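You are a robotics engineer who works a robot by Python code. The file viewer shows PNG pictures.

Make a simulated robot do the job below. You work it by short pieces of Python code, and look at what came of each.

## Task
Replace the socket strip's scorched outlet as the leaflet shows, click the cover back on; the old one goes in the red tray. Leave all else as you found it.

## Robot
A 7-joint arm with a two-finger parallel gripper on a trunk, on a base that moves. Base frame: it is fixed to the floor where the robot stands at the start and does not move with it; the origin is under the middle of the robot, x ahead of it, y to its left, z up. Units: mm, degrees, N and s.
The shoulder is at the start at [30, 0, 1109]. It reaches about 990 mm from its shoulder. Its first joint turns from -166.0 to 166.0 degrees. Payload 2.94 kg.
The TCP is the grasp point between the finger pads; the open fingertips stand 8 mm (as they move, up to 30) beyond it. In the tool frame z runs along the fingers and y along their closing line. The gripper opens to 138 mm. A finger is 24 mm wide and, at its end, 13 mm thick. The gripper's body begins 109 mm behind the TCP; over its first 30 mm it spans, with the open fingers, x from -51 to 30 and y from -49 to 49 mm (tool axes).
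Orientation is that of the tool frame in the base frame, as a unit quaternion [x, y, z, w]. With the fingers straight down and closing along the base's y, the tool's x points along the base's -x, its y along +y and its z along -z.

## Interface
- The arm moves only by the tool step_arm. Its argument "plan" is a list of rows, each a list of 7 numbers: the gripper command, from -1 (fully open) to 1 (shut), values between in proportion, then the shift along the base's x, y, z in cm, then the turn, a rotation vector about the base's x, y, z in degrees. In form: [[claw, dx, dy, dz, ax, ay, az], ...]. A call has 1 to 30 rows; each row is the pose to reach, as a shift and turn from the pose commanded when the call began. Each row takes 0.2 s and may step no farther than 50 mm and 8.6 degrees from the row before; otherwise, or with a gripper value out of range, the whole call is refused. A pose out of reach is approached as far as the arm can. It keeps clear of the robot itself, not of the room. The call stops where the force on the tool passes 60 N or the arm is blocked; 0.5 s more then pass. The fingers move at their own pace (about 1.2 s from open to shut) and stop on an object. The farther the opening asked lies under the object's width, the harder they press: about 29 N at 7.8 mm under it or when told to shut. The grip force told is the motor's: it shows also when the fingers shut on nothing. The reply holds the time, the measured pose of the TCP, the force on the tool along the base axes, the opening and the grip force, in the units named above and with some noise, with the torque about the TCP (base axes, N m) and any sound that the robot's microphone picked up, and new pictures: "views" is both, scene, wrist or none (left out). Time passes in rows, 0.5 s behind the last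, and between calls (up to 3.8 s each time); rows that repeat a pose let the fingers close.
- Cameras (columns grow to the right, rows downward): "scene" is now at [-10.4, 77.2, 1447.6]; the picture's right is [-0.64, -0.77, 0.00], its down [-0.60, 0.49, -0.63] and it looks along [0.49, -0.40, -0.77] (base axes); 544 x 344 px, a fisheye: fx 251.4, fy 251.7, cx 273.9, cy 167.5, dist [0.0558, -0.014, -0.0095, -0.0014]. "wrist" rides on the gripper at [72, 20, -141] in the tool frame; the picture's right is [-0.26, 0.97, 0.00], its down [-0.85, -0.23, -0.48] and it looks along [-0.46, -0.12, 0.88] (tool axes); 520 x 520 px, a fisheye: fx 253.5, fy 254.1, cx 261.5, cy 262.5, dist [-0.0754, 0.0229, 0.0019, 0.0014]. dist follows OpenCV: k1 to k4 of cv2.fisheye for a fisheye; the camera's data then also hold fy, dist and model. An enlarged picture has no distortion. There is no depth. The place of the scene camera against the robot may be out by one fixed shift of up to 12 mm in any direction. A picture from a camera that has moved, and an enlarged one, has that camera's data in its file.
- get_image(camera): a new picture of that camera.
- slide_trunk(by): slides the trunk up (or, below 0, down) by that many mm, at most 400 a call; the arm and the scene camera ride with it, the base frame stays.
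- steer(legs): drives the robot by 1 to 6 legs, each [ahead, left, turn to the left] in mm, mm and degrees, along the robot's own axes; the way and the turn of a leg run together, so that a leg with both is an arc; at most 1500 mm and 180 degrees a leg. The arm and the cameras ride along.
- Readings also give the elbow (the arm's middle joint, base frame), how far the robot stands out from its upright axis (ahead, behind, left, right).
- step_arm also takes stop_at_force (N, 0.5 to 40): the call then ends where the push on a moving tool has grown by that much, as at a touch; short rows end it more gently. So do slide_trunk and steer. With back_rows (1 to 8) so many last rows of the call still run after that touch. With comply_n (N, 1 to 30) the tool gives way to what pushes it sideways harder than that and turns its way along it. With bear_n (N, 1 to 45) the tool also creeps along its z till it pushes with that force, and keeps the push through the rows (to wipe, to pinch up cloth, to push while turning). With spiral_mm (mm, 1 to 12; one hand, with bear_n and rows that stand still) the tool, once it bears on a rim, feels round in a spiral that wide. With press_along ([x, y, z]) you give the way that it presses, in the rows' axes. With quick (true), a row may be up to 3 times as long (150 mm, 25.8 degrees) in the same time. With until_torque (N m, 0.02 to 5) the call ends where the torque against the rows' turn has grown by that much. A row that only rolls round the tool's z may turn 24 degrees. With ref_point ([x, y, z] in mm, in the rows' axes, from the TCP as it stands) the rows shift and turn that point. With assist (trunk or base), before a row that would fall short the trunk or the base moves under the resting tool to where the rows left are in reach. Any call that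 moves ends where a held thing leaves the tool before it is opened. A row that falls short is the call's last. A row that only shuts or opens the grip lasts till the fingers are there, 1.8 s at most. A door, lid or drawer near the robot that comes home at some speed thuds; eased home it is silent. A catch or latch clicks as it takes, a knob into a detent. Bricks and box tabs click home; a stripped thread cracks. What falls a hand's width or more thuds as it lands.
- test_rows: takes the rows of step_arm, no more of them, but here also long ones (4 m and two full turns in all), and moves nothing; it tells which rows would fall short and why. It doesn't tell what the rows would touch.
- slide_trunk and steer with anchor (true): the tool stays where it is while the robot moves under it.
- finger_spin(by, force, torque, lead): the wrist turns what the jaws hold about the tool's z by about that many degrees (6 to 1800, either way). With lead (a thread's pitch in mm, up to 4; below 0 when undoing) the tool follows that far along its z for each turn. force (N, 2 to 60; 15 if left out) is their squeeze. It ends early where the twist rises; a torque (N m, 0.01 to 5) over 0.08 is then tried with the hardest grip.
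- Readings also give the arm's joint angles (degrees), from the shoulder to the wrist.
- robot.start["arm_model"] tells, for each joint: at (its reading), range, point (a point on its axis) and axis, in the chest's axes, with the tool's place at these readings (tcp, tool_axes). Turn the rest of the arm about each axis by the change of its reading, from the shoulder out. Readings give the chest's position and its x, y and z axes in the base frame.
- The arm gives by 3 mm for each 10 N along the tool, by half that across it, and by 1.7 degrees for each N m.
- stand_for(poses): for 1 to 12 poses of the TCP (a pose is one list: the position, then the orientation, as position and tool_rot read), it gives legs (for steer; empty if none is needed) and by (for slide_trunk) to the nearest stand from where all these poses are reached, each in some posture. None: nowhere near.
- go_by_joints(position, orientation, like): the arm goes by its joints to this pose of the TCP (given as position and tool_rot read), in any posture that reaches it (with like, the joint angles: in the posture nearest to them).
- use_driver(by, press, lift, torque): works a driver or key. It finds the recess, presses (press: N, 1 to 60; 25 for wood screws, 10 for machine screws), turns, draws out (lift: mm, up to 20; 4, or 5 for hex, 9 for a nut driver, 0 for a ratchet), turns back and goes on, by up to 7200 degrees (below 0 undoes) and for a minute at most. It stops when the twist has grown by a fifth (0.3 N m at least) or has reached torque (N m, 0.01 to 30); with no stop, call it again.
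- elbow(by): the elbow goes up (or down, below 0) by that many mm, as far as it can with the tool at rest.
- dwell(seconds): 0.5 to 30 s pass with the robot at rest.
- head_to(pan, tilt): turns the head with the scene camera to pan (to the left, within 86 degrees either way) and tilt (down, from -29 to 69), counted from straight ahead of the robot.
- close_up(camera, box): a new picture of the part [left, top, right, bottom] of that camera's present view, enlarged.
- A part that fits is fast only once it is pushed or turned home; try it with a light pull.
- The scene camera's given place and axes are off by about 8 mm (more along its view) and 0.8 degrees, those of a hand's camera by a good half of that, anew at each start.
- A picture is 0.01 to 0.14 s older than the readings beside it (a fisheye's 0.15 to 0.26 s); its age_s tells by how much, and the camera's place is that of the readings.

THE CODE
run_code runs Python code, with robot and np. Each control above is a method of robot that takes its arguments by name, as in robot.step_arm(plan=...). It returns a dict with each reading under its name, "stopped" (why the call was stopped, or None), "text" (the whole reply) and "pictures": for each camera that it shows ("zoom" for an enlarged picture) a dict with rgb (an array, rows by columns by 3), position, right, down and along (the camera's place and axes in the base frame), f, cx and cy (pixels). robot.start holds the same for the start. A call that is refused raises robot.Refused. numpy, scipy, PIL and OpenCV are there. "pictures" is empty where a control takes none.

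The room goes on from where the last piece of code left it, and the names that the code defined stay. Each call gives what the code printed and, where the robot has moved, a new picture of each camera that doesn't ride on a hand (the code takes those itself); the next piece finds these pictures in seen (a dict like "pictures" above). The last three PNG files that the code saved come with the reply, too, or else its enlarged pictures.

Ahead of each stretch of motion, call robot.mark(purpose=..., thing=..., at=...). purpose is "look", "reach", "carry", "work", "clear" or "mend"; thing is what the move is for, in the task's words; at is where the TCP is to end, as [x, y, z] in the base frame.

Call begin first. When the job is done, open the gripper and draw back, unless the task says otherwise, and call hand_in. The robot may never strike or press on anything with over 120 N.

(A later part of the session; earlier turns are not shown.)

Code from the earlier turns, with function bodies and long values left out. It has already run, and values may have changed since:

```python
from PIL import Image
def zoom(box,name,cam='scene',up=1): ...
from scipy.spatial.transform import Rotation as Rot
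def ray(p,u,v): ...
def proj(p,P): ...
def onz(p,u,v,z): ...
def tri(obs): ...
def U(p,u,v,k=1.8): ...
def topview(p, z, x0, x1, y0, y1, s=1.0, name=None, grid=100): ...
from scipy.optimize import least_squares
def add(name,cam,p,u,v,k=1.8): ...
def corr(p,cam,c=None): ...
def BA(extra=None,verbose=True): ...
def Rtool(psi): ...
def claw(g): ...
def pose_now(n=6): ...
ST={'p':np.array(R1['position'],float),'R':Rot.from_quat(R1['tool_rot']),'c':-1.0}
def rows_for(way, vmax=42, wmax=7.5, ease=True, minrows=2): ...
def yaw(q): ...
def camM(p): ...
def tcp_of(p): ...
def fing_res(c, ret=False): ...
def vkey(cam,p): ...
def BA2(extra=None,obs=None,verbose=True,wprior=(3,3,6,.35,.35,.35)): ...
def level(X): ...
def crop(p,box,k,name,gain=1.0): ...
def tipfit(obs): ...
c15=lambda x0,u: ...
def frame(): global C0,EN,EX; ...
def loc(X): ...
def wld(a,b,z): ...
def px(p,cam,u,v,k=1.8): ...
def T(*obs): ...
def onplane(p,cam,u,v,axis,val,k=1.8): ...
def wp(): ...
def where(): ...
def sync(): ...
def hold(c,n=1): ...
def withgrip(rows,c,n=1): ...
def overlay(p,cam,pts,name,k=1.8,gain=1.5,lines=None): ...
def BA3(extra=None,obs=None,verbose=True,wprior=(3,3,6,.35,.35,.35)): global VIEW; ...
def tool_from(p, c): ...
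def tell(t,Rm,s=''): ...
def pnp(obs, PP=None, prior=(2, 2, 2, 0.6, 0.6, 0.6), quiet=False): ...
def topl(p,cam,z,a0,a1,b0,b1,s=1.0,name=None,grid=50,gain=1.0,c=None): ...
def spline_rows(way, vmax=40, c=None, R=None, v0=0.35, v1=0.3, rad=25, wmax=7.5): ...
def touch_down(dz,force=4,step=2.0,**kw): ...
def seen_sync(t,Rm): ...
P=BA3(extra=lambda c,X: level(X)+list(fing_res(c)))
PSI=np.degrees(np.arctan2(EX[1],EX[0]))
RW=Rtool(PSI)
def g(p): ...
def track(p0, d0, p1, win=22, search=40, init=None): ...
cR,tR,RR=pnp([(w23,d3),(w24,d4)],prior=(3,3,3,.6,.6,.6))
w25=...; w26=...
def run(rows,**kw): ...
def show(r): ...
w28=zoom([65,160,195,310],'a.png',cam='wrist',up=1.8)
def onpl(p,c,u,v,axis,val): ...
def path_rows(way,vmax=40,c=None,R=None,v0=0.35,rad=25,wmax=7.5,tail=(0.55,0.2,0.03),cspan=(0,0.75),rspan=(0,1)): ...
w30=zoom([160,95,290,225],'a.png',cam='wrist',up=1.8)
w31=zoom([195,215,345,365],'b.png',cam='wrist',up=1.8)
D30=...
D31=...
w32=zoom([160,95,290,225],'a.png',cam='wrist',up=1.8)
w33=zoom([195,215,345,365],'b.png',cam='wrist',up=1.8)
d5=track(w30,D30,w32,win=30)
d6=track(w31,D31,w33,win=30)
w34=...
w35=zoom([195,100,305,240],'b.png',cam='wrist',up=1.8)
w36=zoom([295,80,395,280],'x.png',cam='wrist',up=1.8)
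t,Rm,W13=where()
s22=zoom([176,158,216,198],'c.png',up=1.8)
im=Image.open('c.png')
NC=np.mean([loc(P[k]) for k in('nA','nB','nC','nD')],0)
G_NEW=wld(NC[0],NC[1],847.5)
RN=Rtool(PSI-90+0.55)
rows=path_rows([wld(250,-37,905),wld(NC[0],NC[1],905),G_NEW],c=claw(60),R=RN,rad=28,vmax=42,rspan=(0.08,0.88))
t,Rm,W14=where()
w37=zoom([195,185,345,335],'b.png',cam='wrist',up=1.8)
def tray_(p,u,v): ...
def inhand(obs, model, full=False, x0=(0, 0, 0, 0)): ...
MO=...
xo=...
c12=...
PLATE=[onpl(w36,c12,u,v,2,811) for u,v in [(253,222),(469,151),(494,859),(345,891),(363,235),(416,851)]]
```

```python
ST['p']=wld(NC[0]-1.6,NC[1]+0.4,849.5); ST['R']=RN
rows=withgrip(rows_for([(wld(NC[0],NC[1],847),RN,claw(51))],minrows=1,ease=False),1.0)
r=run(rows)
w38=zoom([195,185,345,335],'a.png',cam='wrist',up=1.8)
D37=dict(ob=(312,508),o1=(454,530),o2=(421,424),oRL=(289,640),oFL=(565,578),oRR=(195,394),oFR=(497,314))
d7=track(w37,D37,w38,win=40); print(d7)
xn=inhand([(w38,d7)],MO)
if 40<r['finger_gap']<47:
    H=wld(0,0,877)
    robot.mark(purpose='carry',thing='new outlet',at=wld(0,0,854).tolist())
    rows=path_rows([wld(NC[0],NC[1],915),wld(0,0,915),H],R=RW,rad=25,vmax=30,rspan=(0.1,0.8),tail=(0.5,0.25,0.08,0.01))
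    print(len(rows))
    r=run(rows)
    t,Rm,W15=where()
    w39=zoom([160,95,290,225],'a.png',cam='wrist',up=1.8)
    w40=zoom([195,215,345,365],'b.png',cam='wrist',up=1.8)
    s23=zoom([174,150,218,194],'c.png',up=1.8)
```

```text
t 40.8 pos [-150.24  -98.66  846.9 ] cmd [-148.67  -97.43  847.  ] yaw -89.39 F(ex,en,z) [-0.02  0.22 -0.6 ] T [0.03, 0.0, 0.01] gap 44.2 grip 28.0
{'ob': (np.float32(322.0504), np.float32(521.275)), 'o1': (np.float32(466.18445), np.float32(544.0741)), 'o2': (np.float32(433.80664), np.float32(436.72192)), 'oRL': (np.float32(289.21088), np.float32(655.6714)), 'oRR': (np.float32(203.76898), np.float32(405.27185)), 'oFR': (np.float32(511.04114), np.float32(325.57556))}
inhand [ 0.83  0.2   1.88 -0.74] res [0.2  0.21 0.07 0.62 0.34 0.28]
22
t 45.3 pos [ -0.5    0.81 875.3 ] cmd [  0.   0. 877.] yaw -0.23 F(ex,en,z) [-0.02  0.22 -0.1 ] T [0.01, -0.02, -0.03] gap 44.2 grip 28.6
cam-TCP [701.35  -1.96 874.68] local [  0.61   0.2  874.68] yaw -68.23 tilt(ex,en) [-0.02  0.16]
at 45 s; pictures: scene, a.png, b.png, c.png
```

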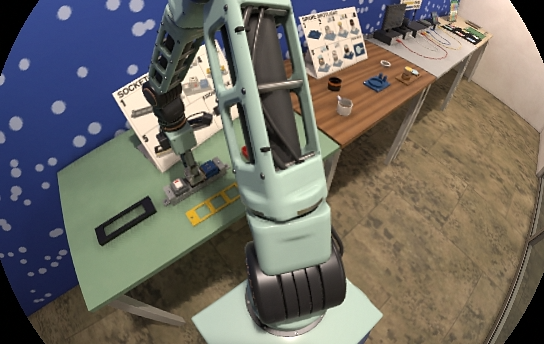

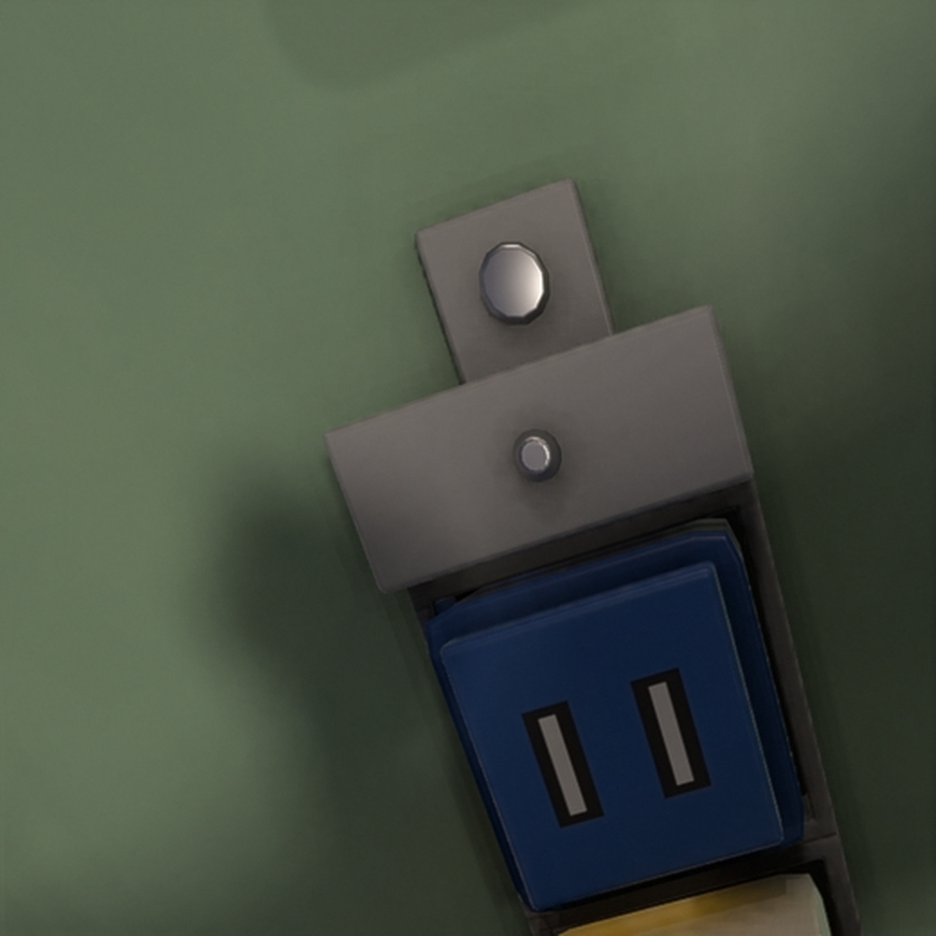

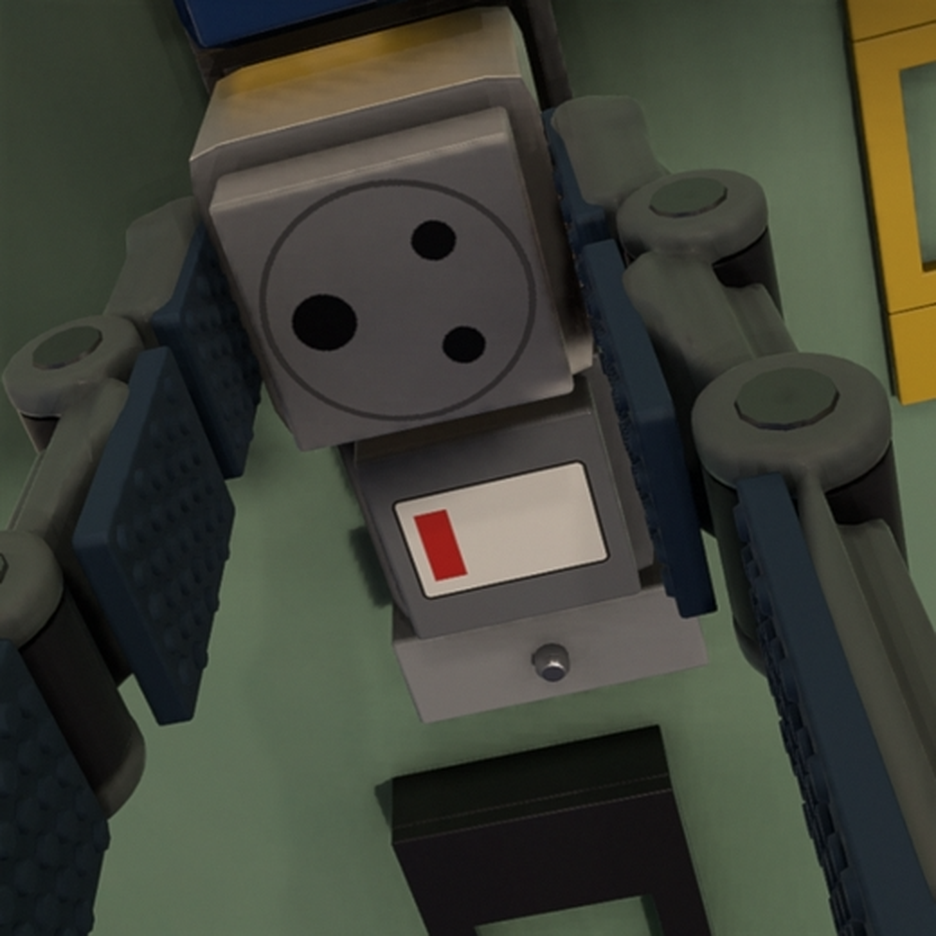

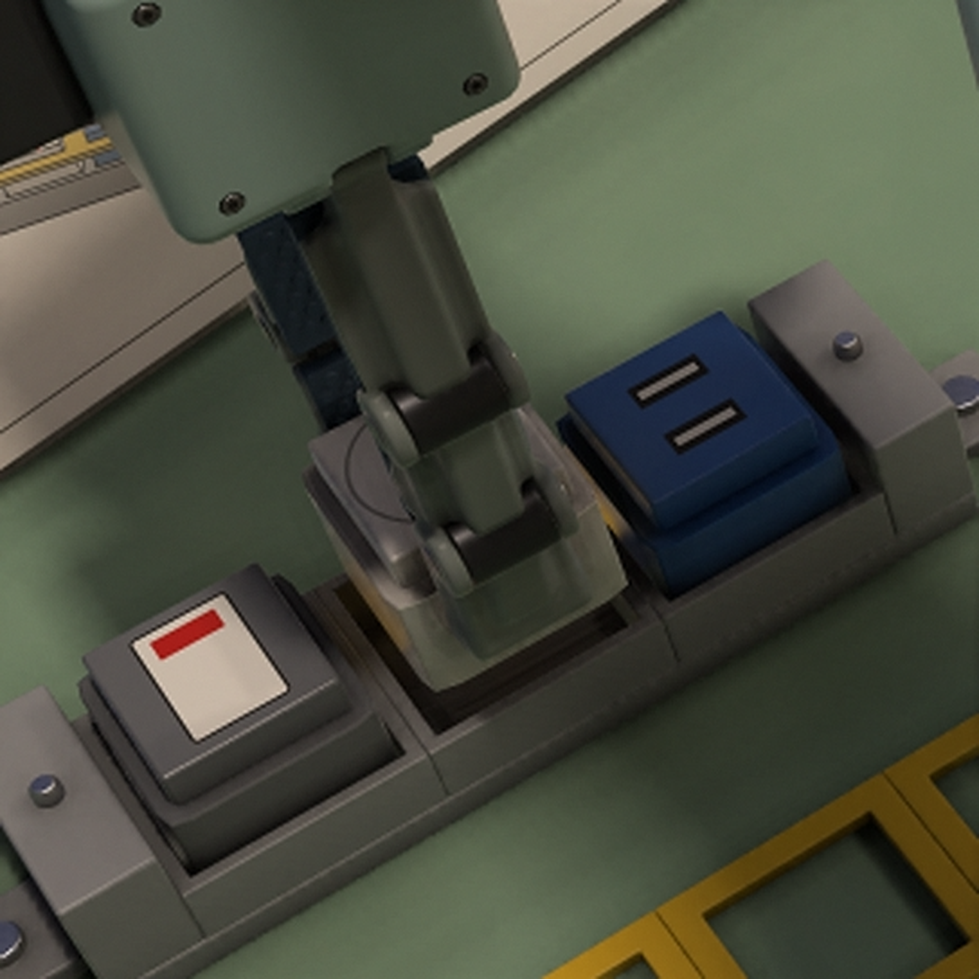

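```python
D39=dict(tRR=(414,233),tFR=(575,178),scR=(514,282),pinR=(535,454),u1=(562,765),u2=(671,733),bRR=(440,648),bFR=(714,562),bRL=(532,913),bFL=(783,842))
D40=dict(rRR=(414,516),rFR=(446,509),rFL=(467,574),rRL=(435,581),gRL=(420,639),gFL=(640,589))
c15_,t15,R15=pnp([(w39,D39),(w40,D40)],prior=(3,3,3,.6,.6,.6))
xn=inhand([(w40,dict(ob=(324,322),o1=(464,344),o2=(433,240),oRL=(301,451),oFL=(575,388),oRR=(210,207),oFR=(510,128)))],MO)
# reference: pose when the old one was gripped in its seat
d5b={k:v for k,v in d5.items() if k not in('u1','u2')}
cO,tO,RO=pnp([(w32,d5b),(w33,d6)],prior=(3,3,3,.6,.6,.6))
print('old in seat, in hand'); inhand([(w33,{k:v for k,v in d6.items() if k[0]=='o'})],MO)
```

```text
res [0.9 2.3 0.8 2.3 1.  0.7 0.5 1.3 4.2 0.6 0.7 0.1 0.5 0.7 0.4 3.8] v [-0.57 -0.64 -0.4  -0.02 -0.09 -0.08]
seen local [  1.52   0.84 874.77] yaw rel -0.20 tilt(ex,en) [-0.01  0.29]
inhand [ 0.91 -0.05  1.65 -0.07] res [0.18 0.25 0.34 0.16 0.21 0.11 0.42]
res [1.2 0.8 0.7 1.3 0.8 1.1 0.9 1.5 1.9 0.6 1.2 0.8 0.7 0.5 1.9 1.8 0.9 1. ] v [-0.54 -0.98 -1.37 -0.07 -0.09 -0.13]
seen local [ -0.15   0.01 853.16] yaw rel 0.22 tilt(ex,en) [-0.04  0.47]
old in seat, in hand
inhand [-0.08  0.16  0.96  0.01] res [0.12 0.13 0.18 0.14 0.18]
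at 45 s; pictures: none, as the robot has not moved
```

```python
seen_sync(t15,R15); ST['R']=Rot.from_matrix(R15)
RW1=Rtool(PSI+0.1)
tgt=wld(-0.5,0,872)
d=(tgt-ST['p'])/10; dr=np.degrees((RW1*ST['R'].inv()).as_rotvec())
r=run([[1]+list(d*a)+list(dr*a) for a in (0.8,1.0)])
w41=zoom([160,95,290,225],'a.png',cam='wrist',up=1.8)
w42=zoom([195,215,345,365],'b.png',cam='wrist',up=1.8)
s24=zoom([174,150,218,194],'c.png',up=1.8)
d8=track(w39,D39,w41,win=50,search=25); d9=track(w40,D40,w42,win=30,search=25)
c16,t16,R16=pnp([(w41,d8),(w42,d9)],prior=(3,3,3,.6,.6,.6))
```

```text
t 46.0 pos [ -2.64   0.05 872.1 ] cmd [ -0.5   0.  872. ] yaw 0.19 F(ex,en,z) [-0.53  1.08 -0.7 ] T [-0.02, -0.02, -0.02] gap 44.2 grip 28.2
res [1.8 1.5 0.8 1.7 1.6 2.1 1.  1.2 6.  0.4 0.4 0.4 0.6 0.4 4.2] v [-1.43 -0.91  0.12 -0.05  0.15  0.12]
seen local [ -0.44  -0.11 872.07] yaw rel 0.34 tilt(ex,en) [-0.03  0.15]
at 46 s; pictures: scene, a.png, b.png, c.png
```

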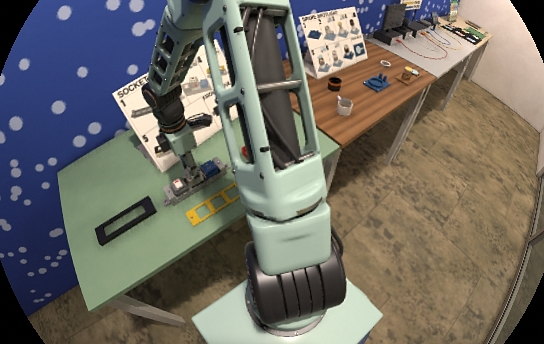

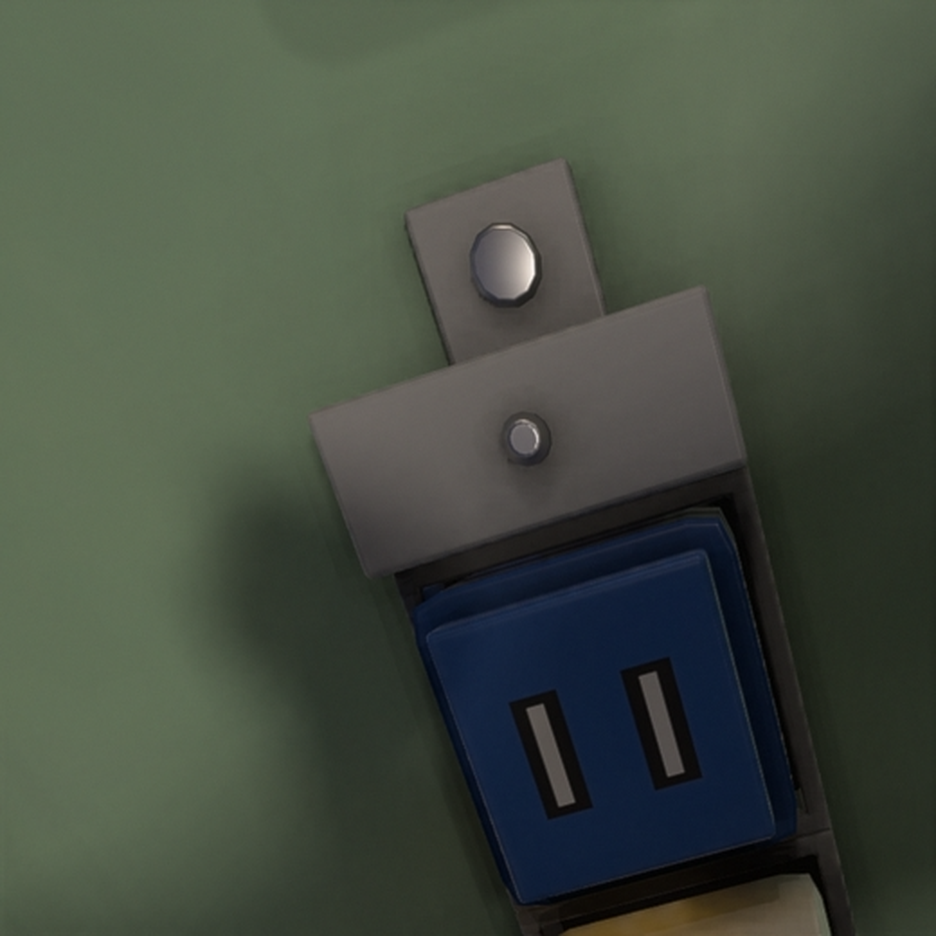

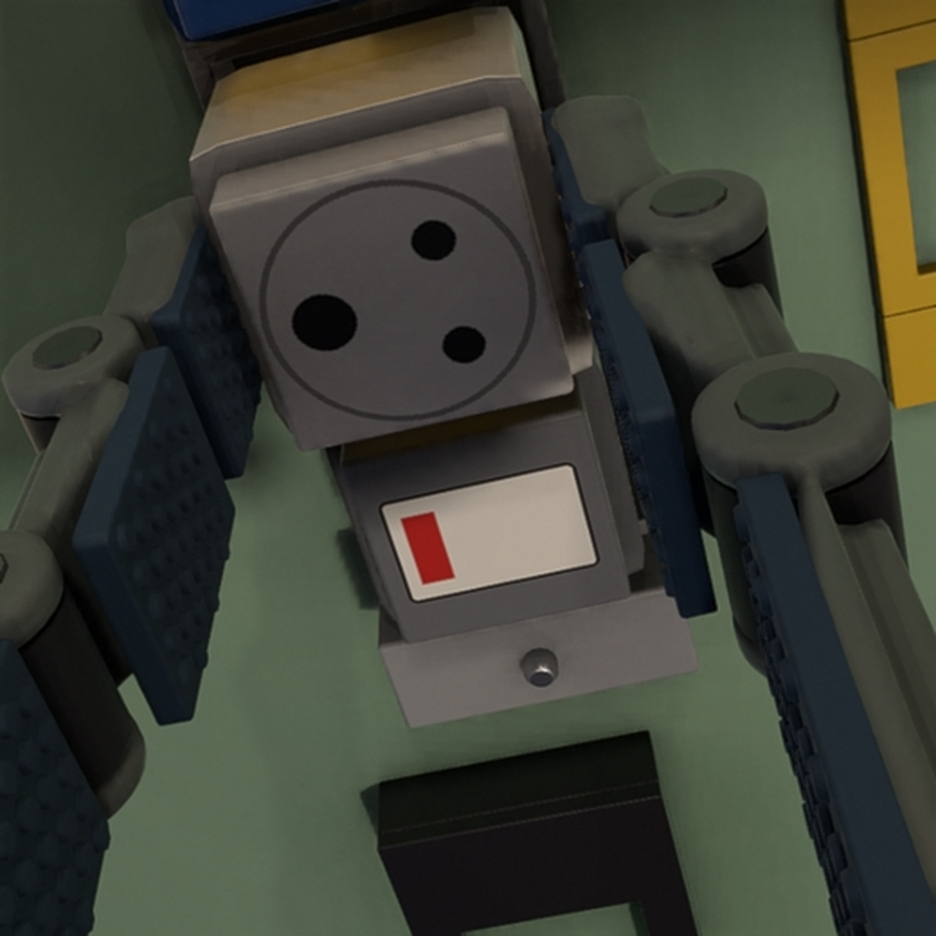

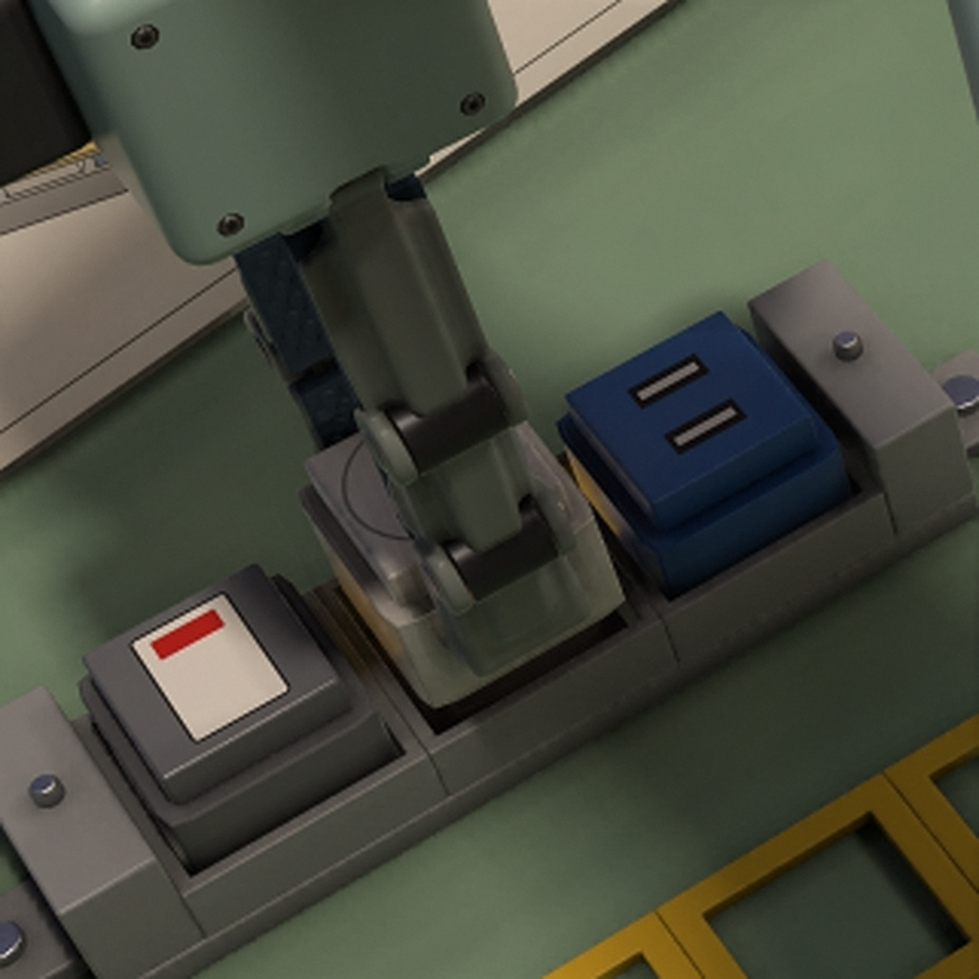

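```python
ST['p']=t16.copy()
robot.mark(purpose='work',thing='new outlet',at=wld(-0.5,0,853).tolist())
r=touch_down(24,force=8,step=3)
w43=zoom([160,95,290,225],'a.png',cam='wrist',up=1.8)
w44=zoom([195,215,345,365],'b.png',cam='wrist',up=1.8)
s25=zoom([174,150,218,194],'c.png',up=1.8)
d10=track(w30,D30,w43,win=50,search=30); d11=track(w31,{k:v for k,v in D31.items() if k[0]!='o'},w44,win=30,search=30)
c17,t17,R17=pnp([(w43,d10),(w44,d11)],prior=(3,3,3,.6,.6,.6))
```

```text
t 48.1 pos [ -1.92  -0.56 854.2 ] cmd [ -0.44  -0.11 854.2 ] yaw 0.19 F(ex,en,z) [0.93 0.16 0.2 ] T [0.0, -0.03, -0.04] gap 44.2 grip 28.8
    ["stopped in row 8: the force on the tool changed by as much as was asked; the commanded pose now lies on the row's line, as far along as the tool got"]
res [1.8 0.5 0.6 0.9 1.5 1.8 0.9 0.9 3.8 0.1 0.5 1.5 1.2 1.3 1.6] v [-0.61 -0.63 -0.06 -0.05  0.09 -0.03]
seen local [ -0.49  -0.75 852.83] yaw rel 0.38 tilt(ex,en) [-0.    0.17]
at 48 s; pictures: scene, a.png, b.png, c.png
```

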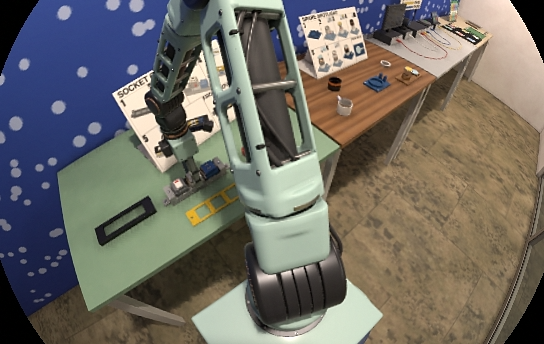

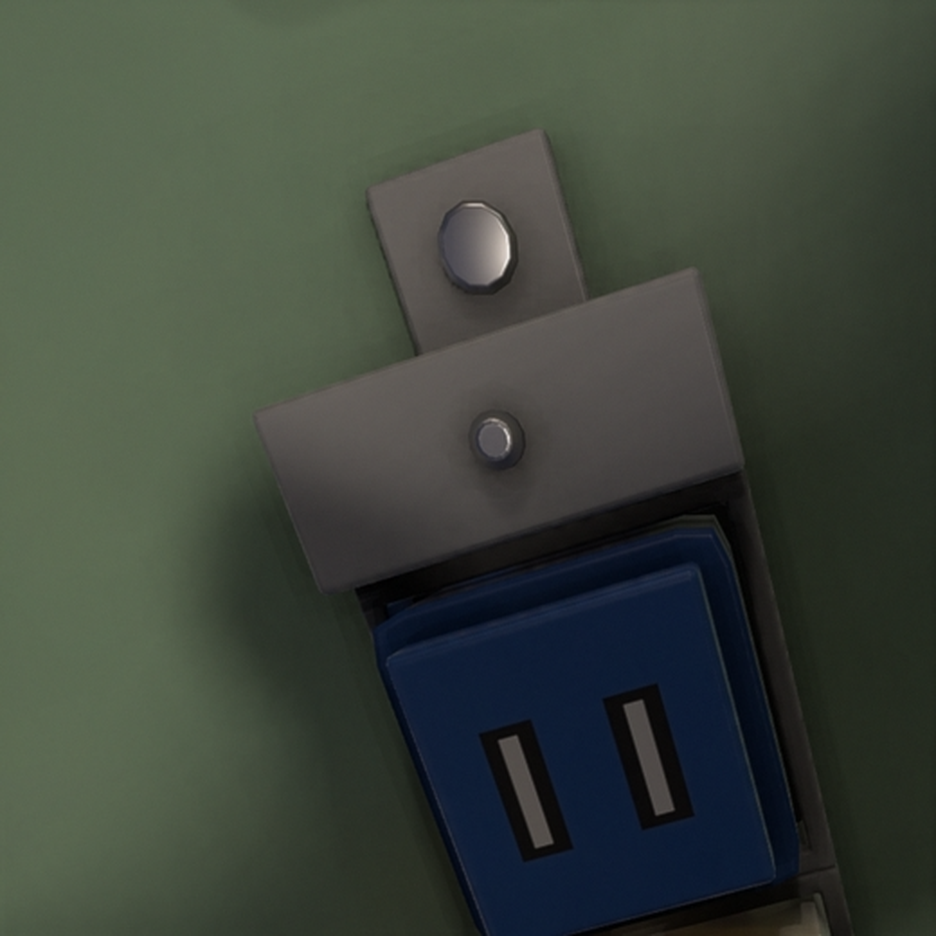

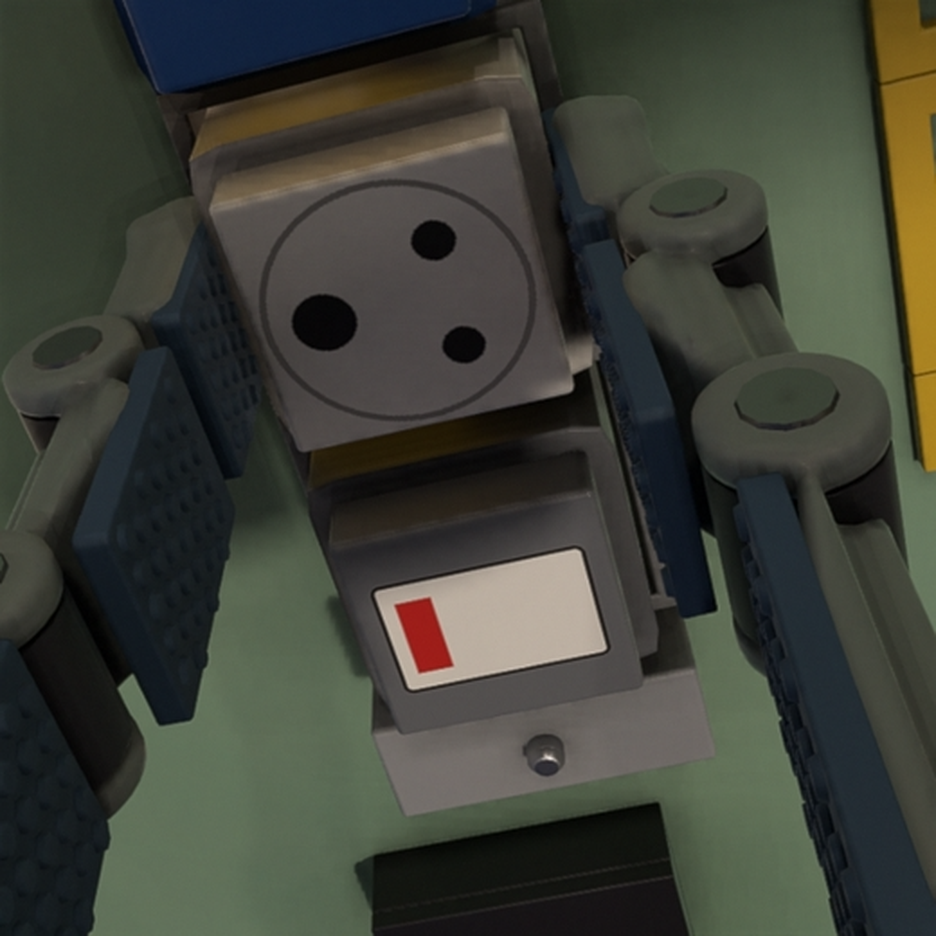

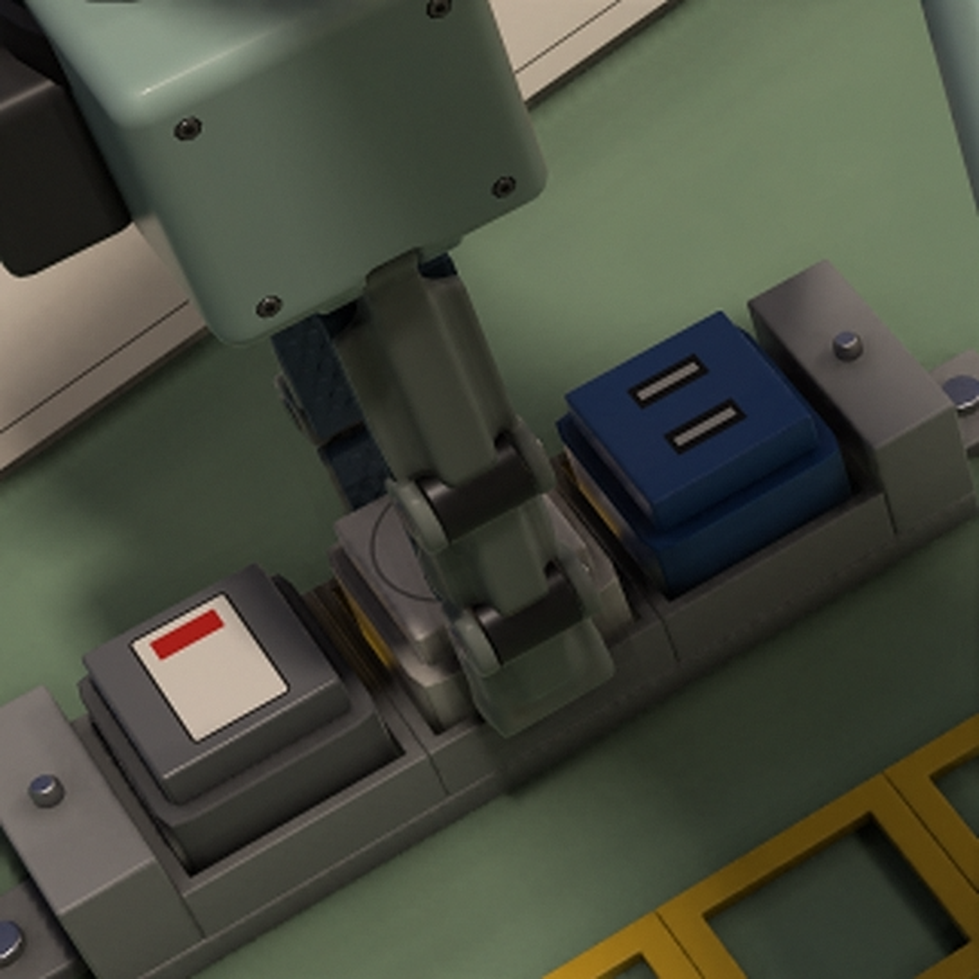

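```python
ST['p']=wld(-0.49,-0.75,853.3); ST['R']=Rtool(PSI+0.3)
tgt=wld(-0.45,0,853.3); d=(tgt-ST['p'])/10
robot.mark(purpose='clear',thing='new outlet',at=wld(0,0,890).tolist())
r=run([[1]+list(d)+[0,0,-0.2],[1]+list(d)+[0,0,-0.2],[claw(56)]+list(d)+[0,0,-0.2]])
G2=wld(20.3,-97.4,830.5)
robot.mark(purpose='reach',thing='yellow retaining plate',at=wld(20.3,-97.4,827).tolist())
r=run(path_rows([wld(-0.4,0,891),wld(20.3,-97.4,891),G2],c=claw(63),R=Rtool(PSI-0.15),rad=18,vmax=32,tail=(0.5,0.25,0.08,0.01)))
t,Rm,W18=where()
w45=zoom([160,95,290,225],'a.png',cam='wrist',up=1.8)
w46=zoom([195,215,345,365],'b.png',cam='wrist',up=1.8)
w47=zoom([65,160,195,310],'x.png',cam='wrist',up=1.8)
w48=zoom([100,270,200,385],'c.png',cam='wrist',up=1.8)
Image.open('a.png').save('a.png');Image.open('b.png').save('b.png');Image.open('c.png').save('c.png')
```

```text
t 49.0 pos [ -1.77  -0.19 854.2 ] cmd [ -0.45   0.   853.3 ] yaw -0.13 F(ex,en,z) [-0.35 -0.07 -0.4 ] T [0.03, 0.04, -0.02] gap 55.9 grip 0.0
    ['mean force: [0.11, -0.09, -0.03]']
t 51.2 pos [ 19.96 -97.83 830.3 ] cmd [ 20.3 -97.4 830.5] yaw -0.23 F(ex,en,z) [-0.06  0.13  0.5 ] T [-0.02, -0.02, 0.03] gap 62.3 grip 0.0
cam-TCP [619.26 -56.69 831.2 ] local [ 20.62 -96.42 831.2 ] yaw -68.36 tilt(ex,en) [0.19 0.1 ]
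at 51 s; pictures: scene, a.png, b.png, c.png
```

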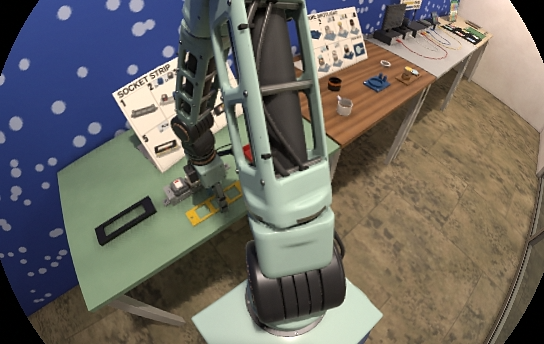

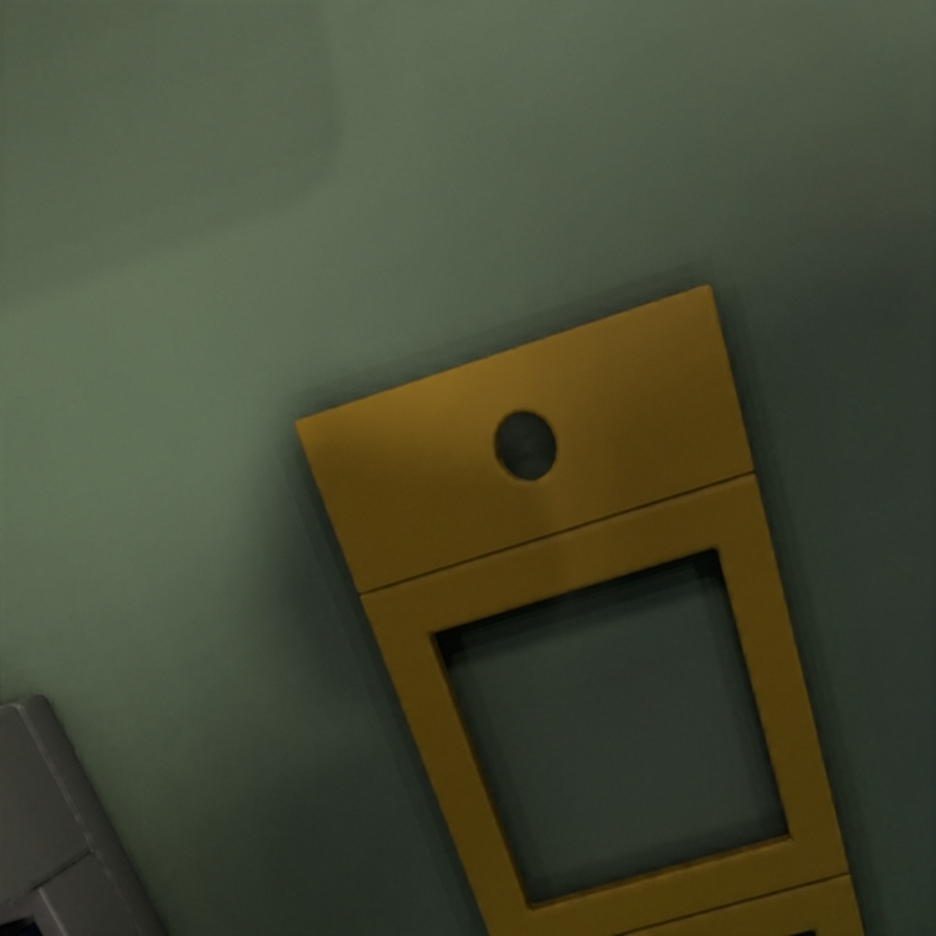

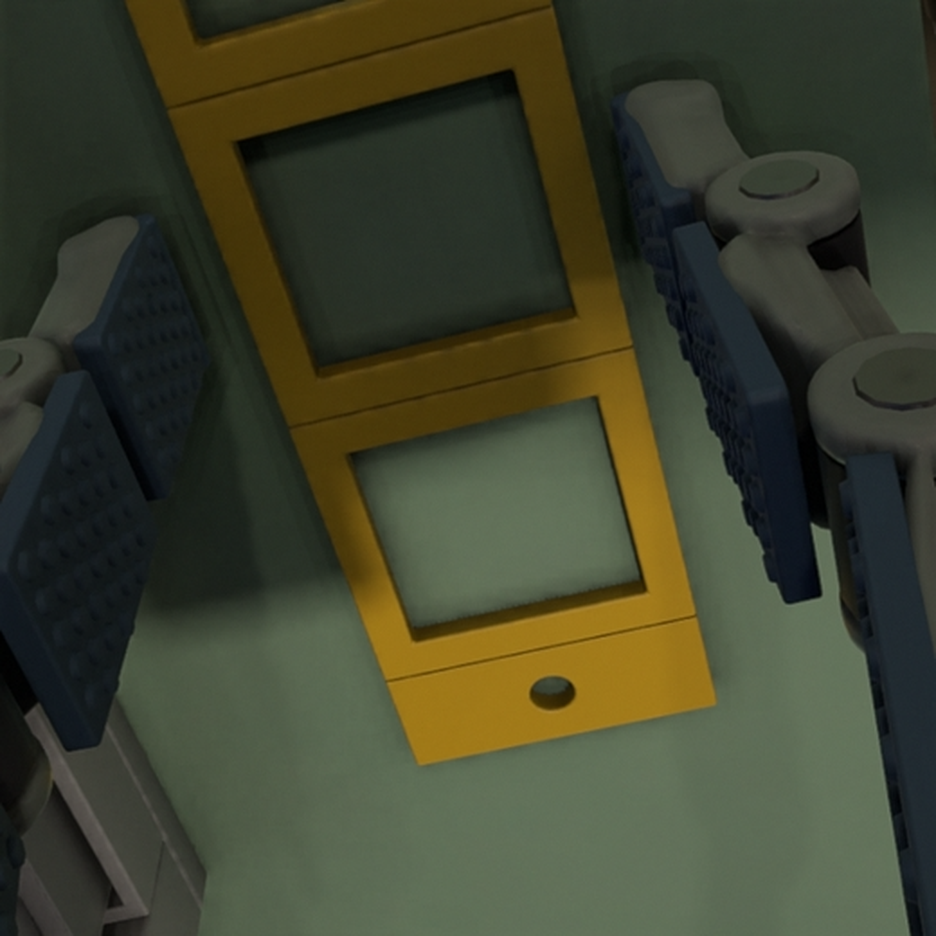

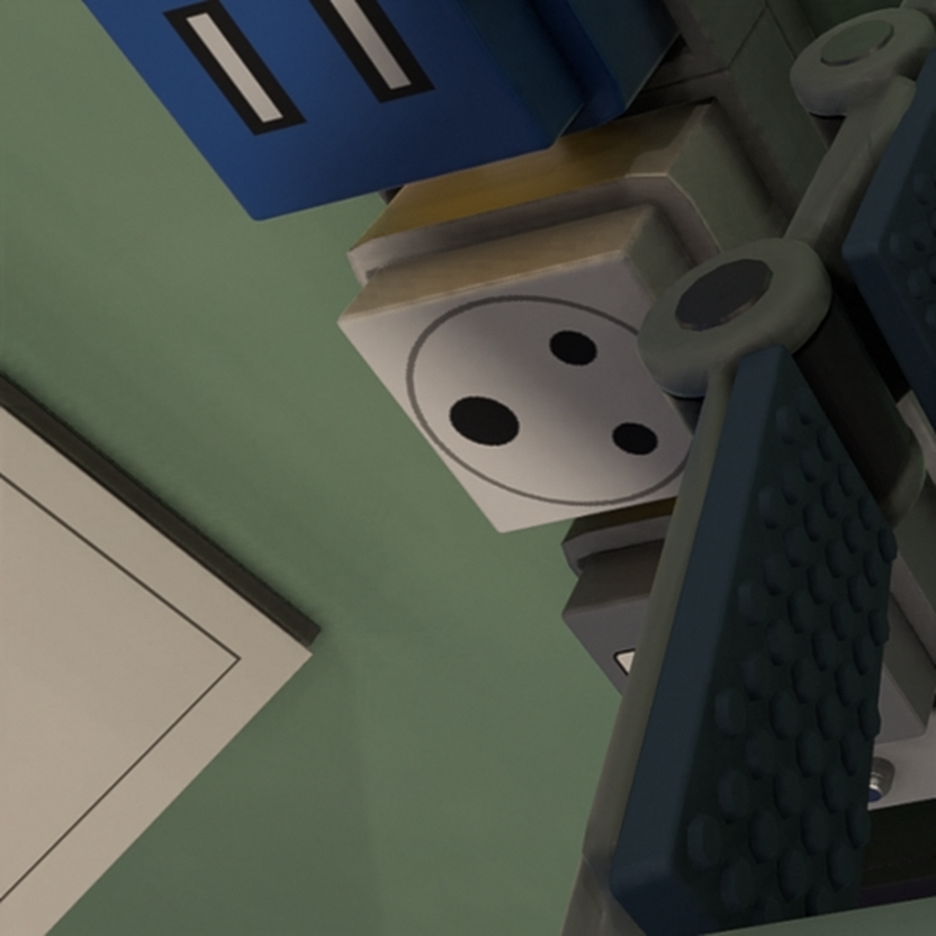

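```python
# plate model from the way it was first held (top face z=0)
DA=dict(yRR=(268,415),yFR=(700,274),hR=(509,440),w3RR=(411,635),w3FR=(708,549),w3FL=(786,849),sRR=(337,596),sFR=(746,470))
DB=dict(yRL=(408,793),yFL=(714,731),hL=(546,719),w2RR=(217,158),w2FR=(510,84),w2FL=(573,338),w2RL=(304,402),w1RR=(336,476),w1FR=(594,419),w1FL=(644,618),w1RL=(404,668))
zt=848.3-loc(tR)[2]
MPL={}
for p,D in ((w25,DA),(w26,DB)):
    for n,(u,v) in D.items():
        o,d=tray_(p,u,v); X=o+d*(-zt-o[2])/d[2]; MPL[n]=(X[0],-X[1],0)
print(zt,{k:np.round(v,1).tolist() for k,v in MPL.items()})
DA2=dict(yRR=(295,422),yFR=(711,284),hR=(525,445),w3RR=(431,632),w3FR=(718,547),w3FL=(791,837),sRR=(360,594),sFR=(754,472))
DB2=dict(yRL=(419,766),yFL=(717,704),hL=(552,693),w2RR=(235,141),w2FR=(514,69),w2FL=(578,316),w2RL=(318,378),w1RR=(350,453),w1FR=(598,395),w1FL=(647,592),w1RL=(415,641))
xp=inhand([(w45,DA2),(w46,DB2)],MPL,x0=(0,0,-18,0)); xpf=inhand([(w45,DA2),(w46,DB2)],MPL,full=True,x0=(0,0,-18,0))
D28=dict(tRR=(331,213),tFR=(470,168),scR=(423,259),pinR=(353,472),u1=(437,735),u2=(532,710),bRR=(293,642),bFR=(528,579),bRL=(452,848),bFL=(671,795))
dd=track(w28,D28,w47,win=45,search=45); print(dd)
pnp([(w28,{k:D28[k] for k in dd})],prior=(3,3,3,.4,.4,.4))
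c18,t18,R18=pnp([(w47,dd)],prior=(3,3,3,.4,.4,.4))
print('new outlet',[onpl(w48,c18,u,v,2,854.4) for u,v in [(484,421),(573,347),(635,438)]])
```

```text
-14.050399061421558 {'yRR': [98.1, 25.9, 0.0], 'yFR': [98.0, -25.8, 0.0], 'hR': [88.4, -0.0, 0.0], 'w3RR': [71.5, 19.0, 0.0], 'w3FR': [71.1, -19.2, 0.0], 'w3FL': [33.0, -19.4, 0.0], 'sRR': [78.1, 26.0, 0.0], 'sFR': [78.1, -25.8, 0.0], 'yRL': [-97.6, 25.9, 0.0], 'yFL': [-97.2, -25.7, 0.0], 'hL': [-87.4, -0.0, 0.0], 'w2RR': [19.3, 19.1, 0.0], 'w2FR': [19.1, -19.5, 0.0], 'w2FL': [-19.0, -19.3, 0.0], 'w2RL': [-19.2, 19.5, 0.0], 'w1RR': [-32.6, 18.8, 0.0], 'w1FR': [-32.8, -19.4, 0.0], 'w1FL': [-70.8, -19.3, 0.0], 'w1RL': [-70.8, 19.1, 0.0]}
inhand [ -0.65  -1.25 -20.43   0.21] res [0.13 0.14 0.17 0.02 0.13 0.3  0.09 0.03 0.24 0.2  0.3  0.29 0.37 0.1
 0.34 0.29 0.19 0.2  0.13]
inhand [ -0.67  -1.21 -20.72   0.24  -0.07   0.29] res [0.1  0.24 0.16 0.07 0.18 0.19 0.11 0.09 0.13 0.05 0.22 0.26 0.33 0.02
 0.27 0.31 0.14 0.2  0.16]
{'tRR': (np.float32(354.08264), np.float32(218.92297)), 'tFR': (np.float32(490.05988), np.float32(174.11884)), 'scR': (np.float32(443.85254), np.float32(264.15265)), 'pinR': (np.float32(377.9433), np.float32(472.16602)), 'u1': (np.float32(459.59827), np.float32(730.47095)), 'u2': (np.float32(553.2057), np.float32(705.5691)), 'bRR': (np.float32(318.9082), np.float32(639.26245)), 'bFR': (np.float32(549.5652), np.float32(577.1218)), 'bRL': (np.float32(474.07178), np.float32(841.6172)), 'bFL': (np.float32(687.6924), np.float32(788.6869))}
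res [0.4 1.9 2.9 4.3 1.5 1.5 1.2 5.7 1.6 0.6] v [ 0.87 -1.13  0.79 -0.13 -0.09 -0.22]
seen local [ 20.03 -98.15 827.71] yaw rel 0.12 tilt(ex,en) [-0.18  0.  ]
res [0.4 1.8 2.5 4.3 1.4 1.4 0.9 5.8 1.4 0.5] v [ 0.51 -1.64  0.82 -0.29  0.04 -0.13]
seen local [ 20.72 -97.11 830.12] yaw rel -0.21 tilt(ex,en) [-0.08  0.2 ]
new outlet [array([  0.04,   8.94, 854.4 ]), array([  7.8 ,  -7.19, 854.4 ]), array([ -7.34,  -7.24, 854.4 ])]
at 51 s; pictures: none, as the robot has not moved
```

```python
ST['p']=t18.copy(); ST['R']=Rtool(PSI-0.21)
d=(-0.65*EX-1.25*EN)/10
rows=[[claw(56),d[0],d[1],-0.05,0,0,0.2]]+[[claw(56),d[0],d[1],-z/10,0,0,0.2] for z in (1.3,2.1,2.9,3.7,4.5)]
r=run(rows,stop_at_force=2.5)
ST['p']=t18+d*10; ST['p'][2]=r['position'][2]; ST['R']=Rtool(PSI)
w49=zoom([160,95,290,225],'a.png',cam='wrist',up=1.8)
w50=zoom([195,215,345,365],'b.png',cam='wrist',up=1.8)
e1=track(w45,DA2,w49,win=30,search=40); e2=track(w46,DB2,w50,win=30,search=40)
xp=inhand([(w49,e1),(w50,e2)],MPL,x0=(0,0,-18,0))
s26=zoom([200,180,240,220],'c.png',up=1.8)
```

```text
t 53.0 pos [ 17.67 -99.49 830.2 ] cmd [ 20.59 -97.37 829.19] yaw -0.23 F(ex,en,z) [0.21 0.78 1.1 ] T [-0.03, 0.01, -0.01] gap 55.8 grip 0.0
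    ["stopped in row 6: the force on the tool changed by as much as was asked; the commanded pose now lies on the row's line, as far along as the tool got"]
inhand [  0.19   0.87 -17.64   0.19] res [0.14 0.12 0.17 0.02 0.15 0.31 0.11 0.03 0.24 0.22 0.31 0.3  0.36 0.19
 0.33 0.47 0.19 0.23 0.11]
at 53 s; pictures: scene, a.png, b.png, c.png
```

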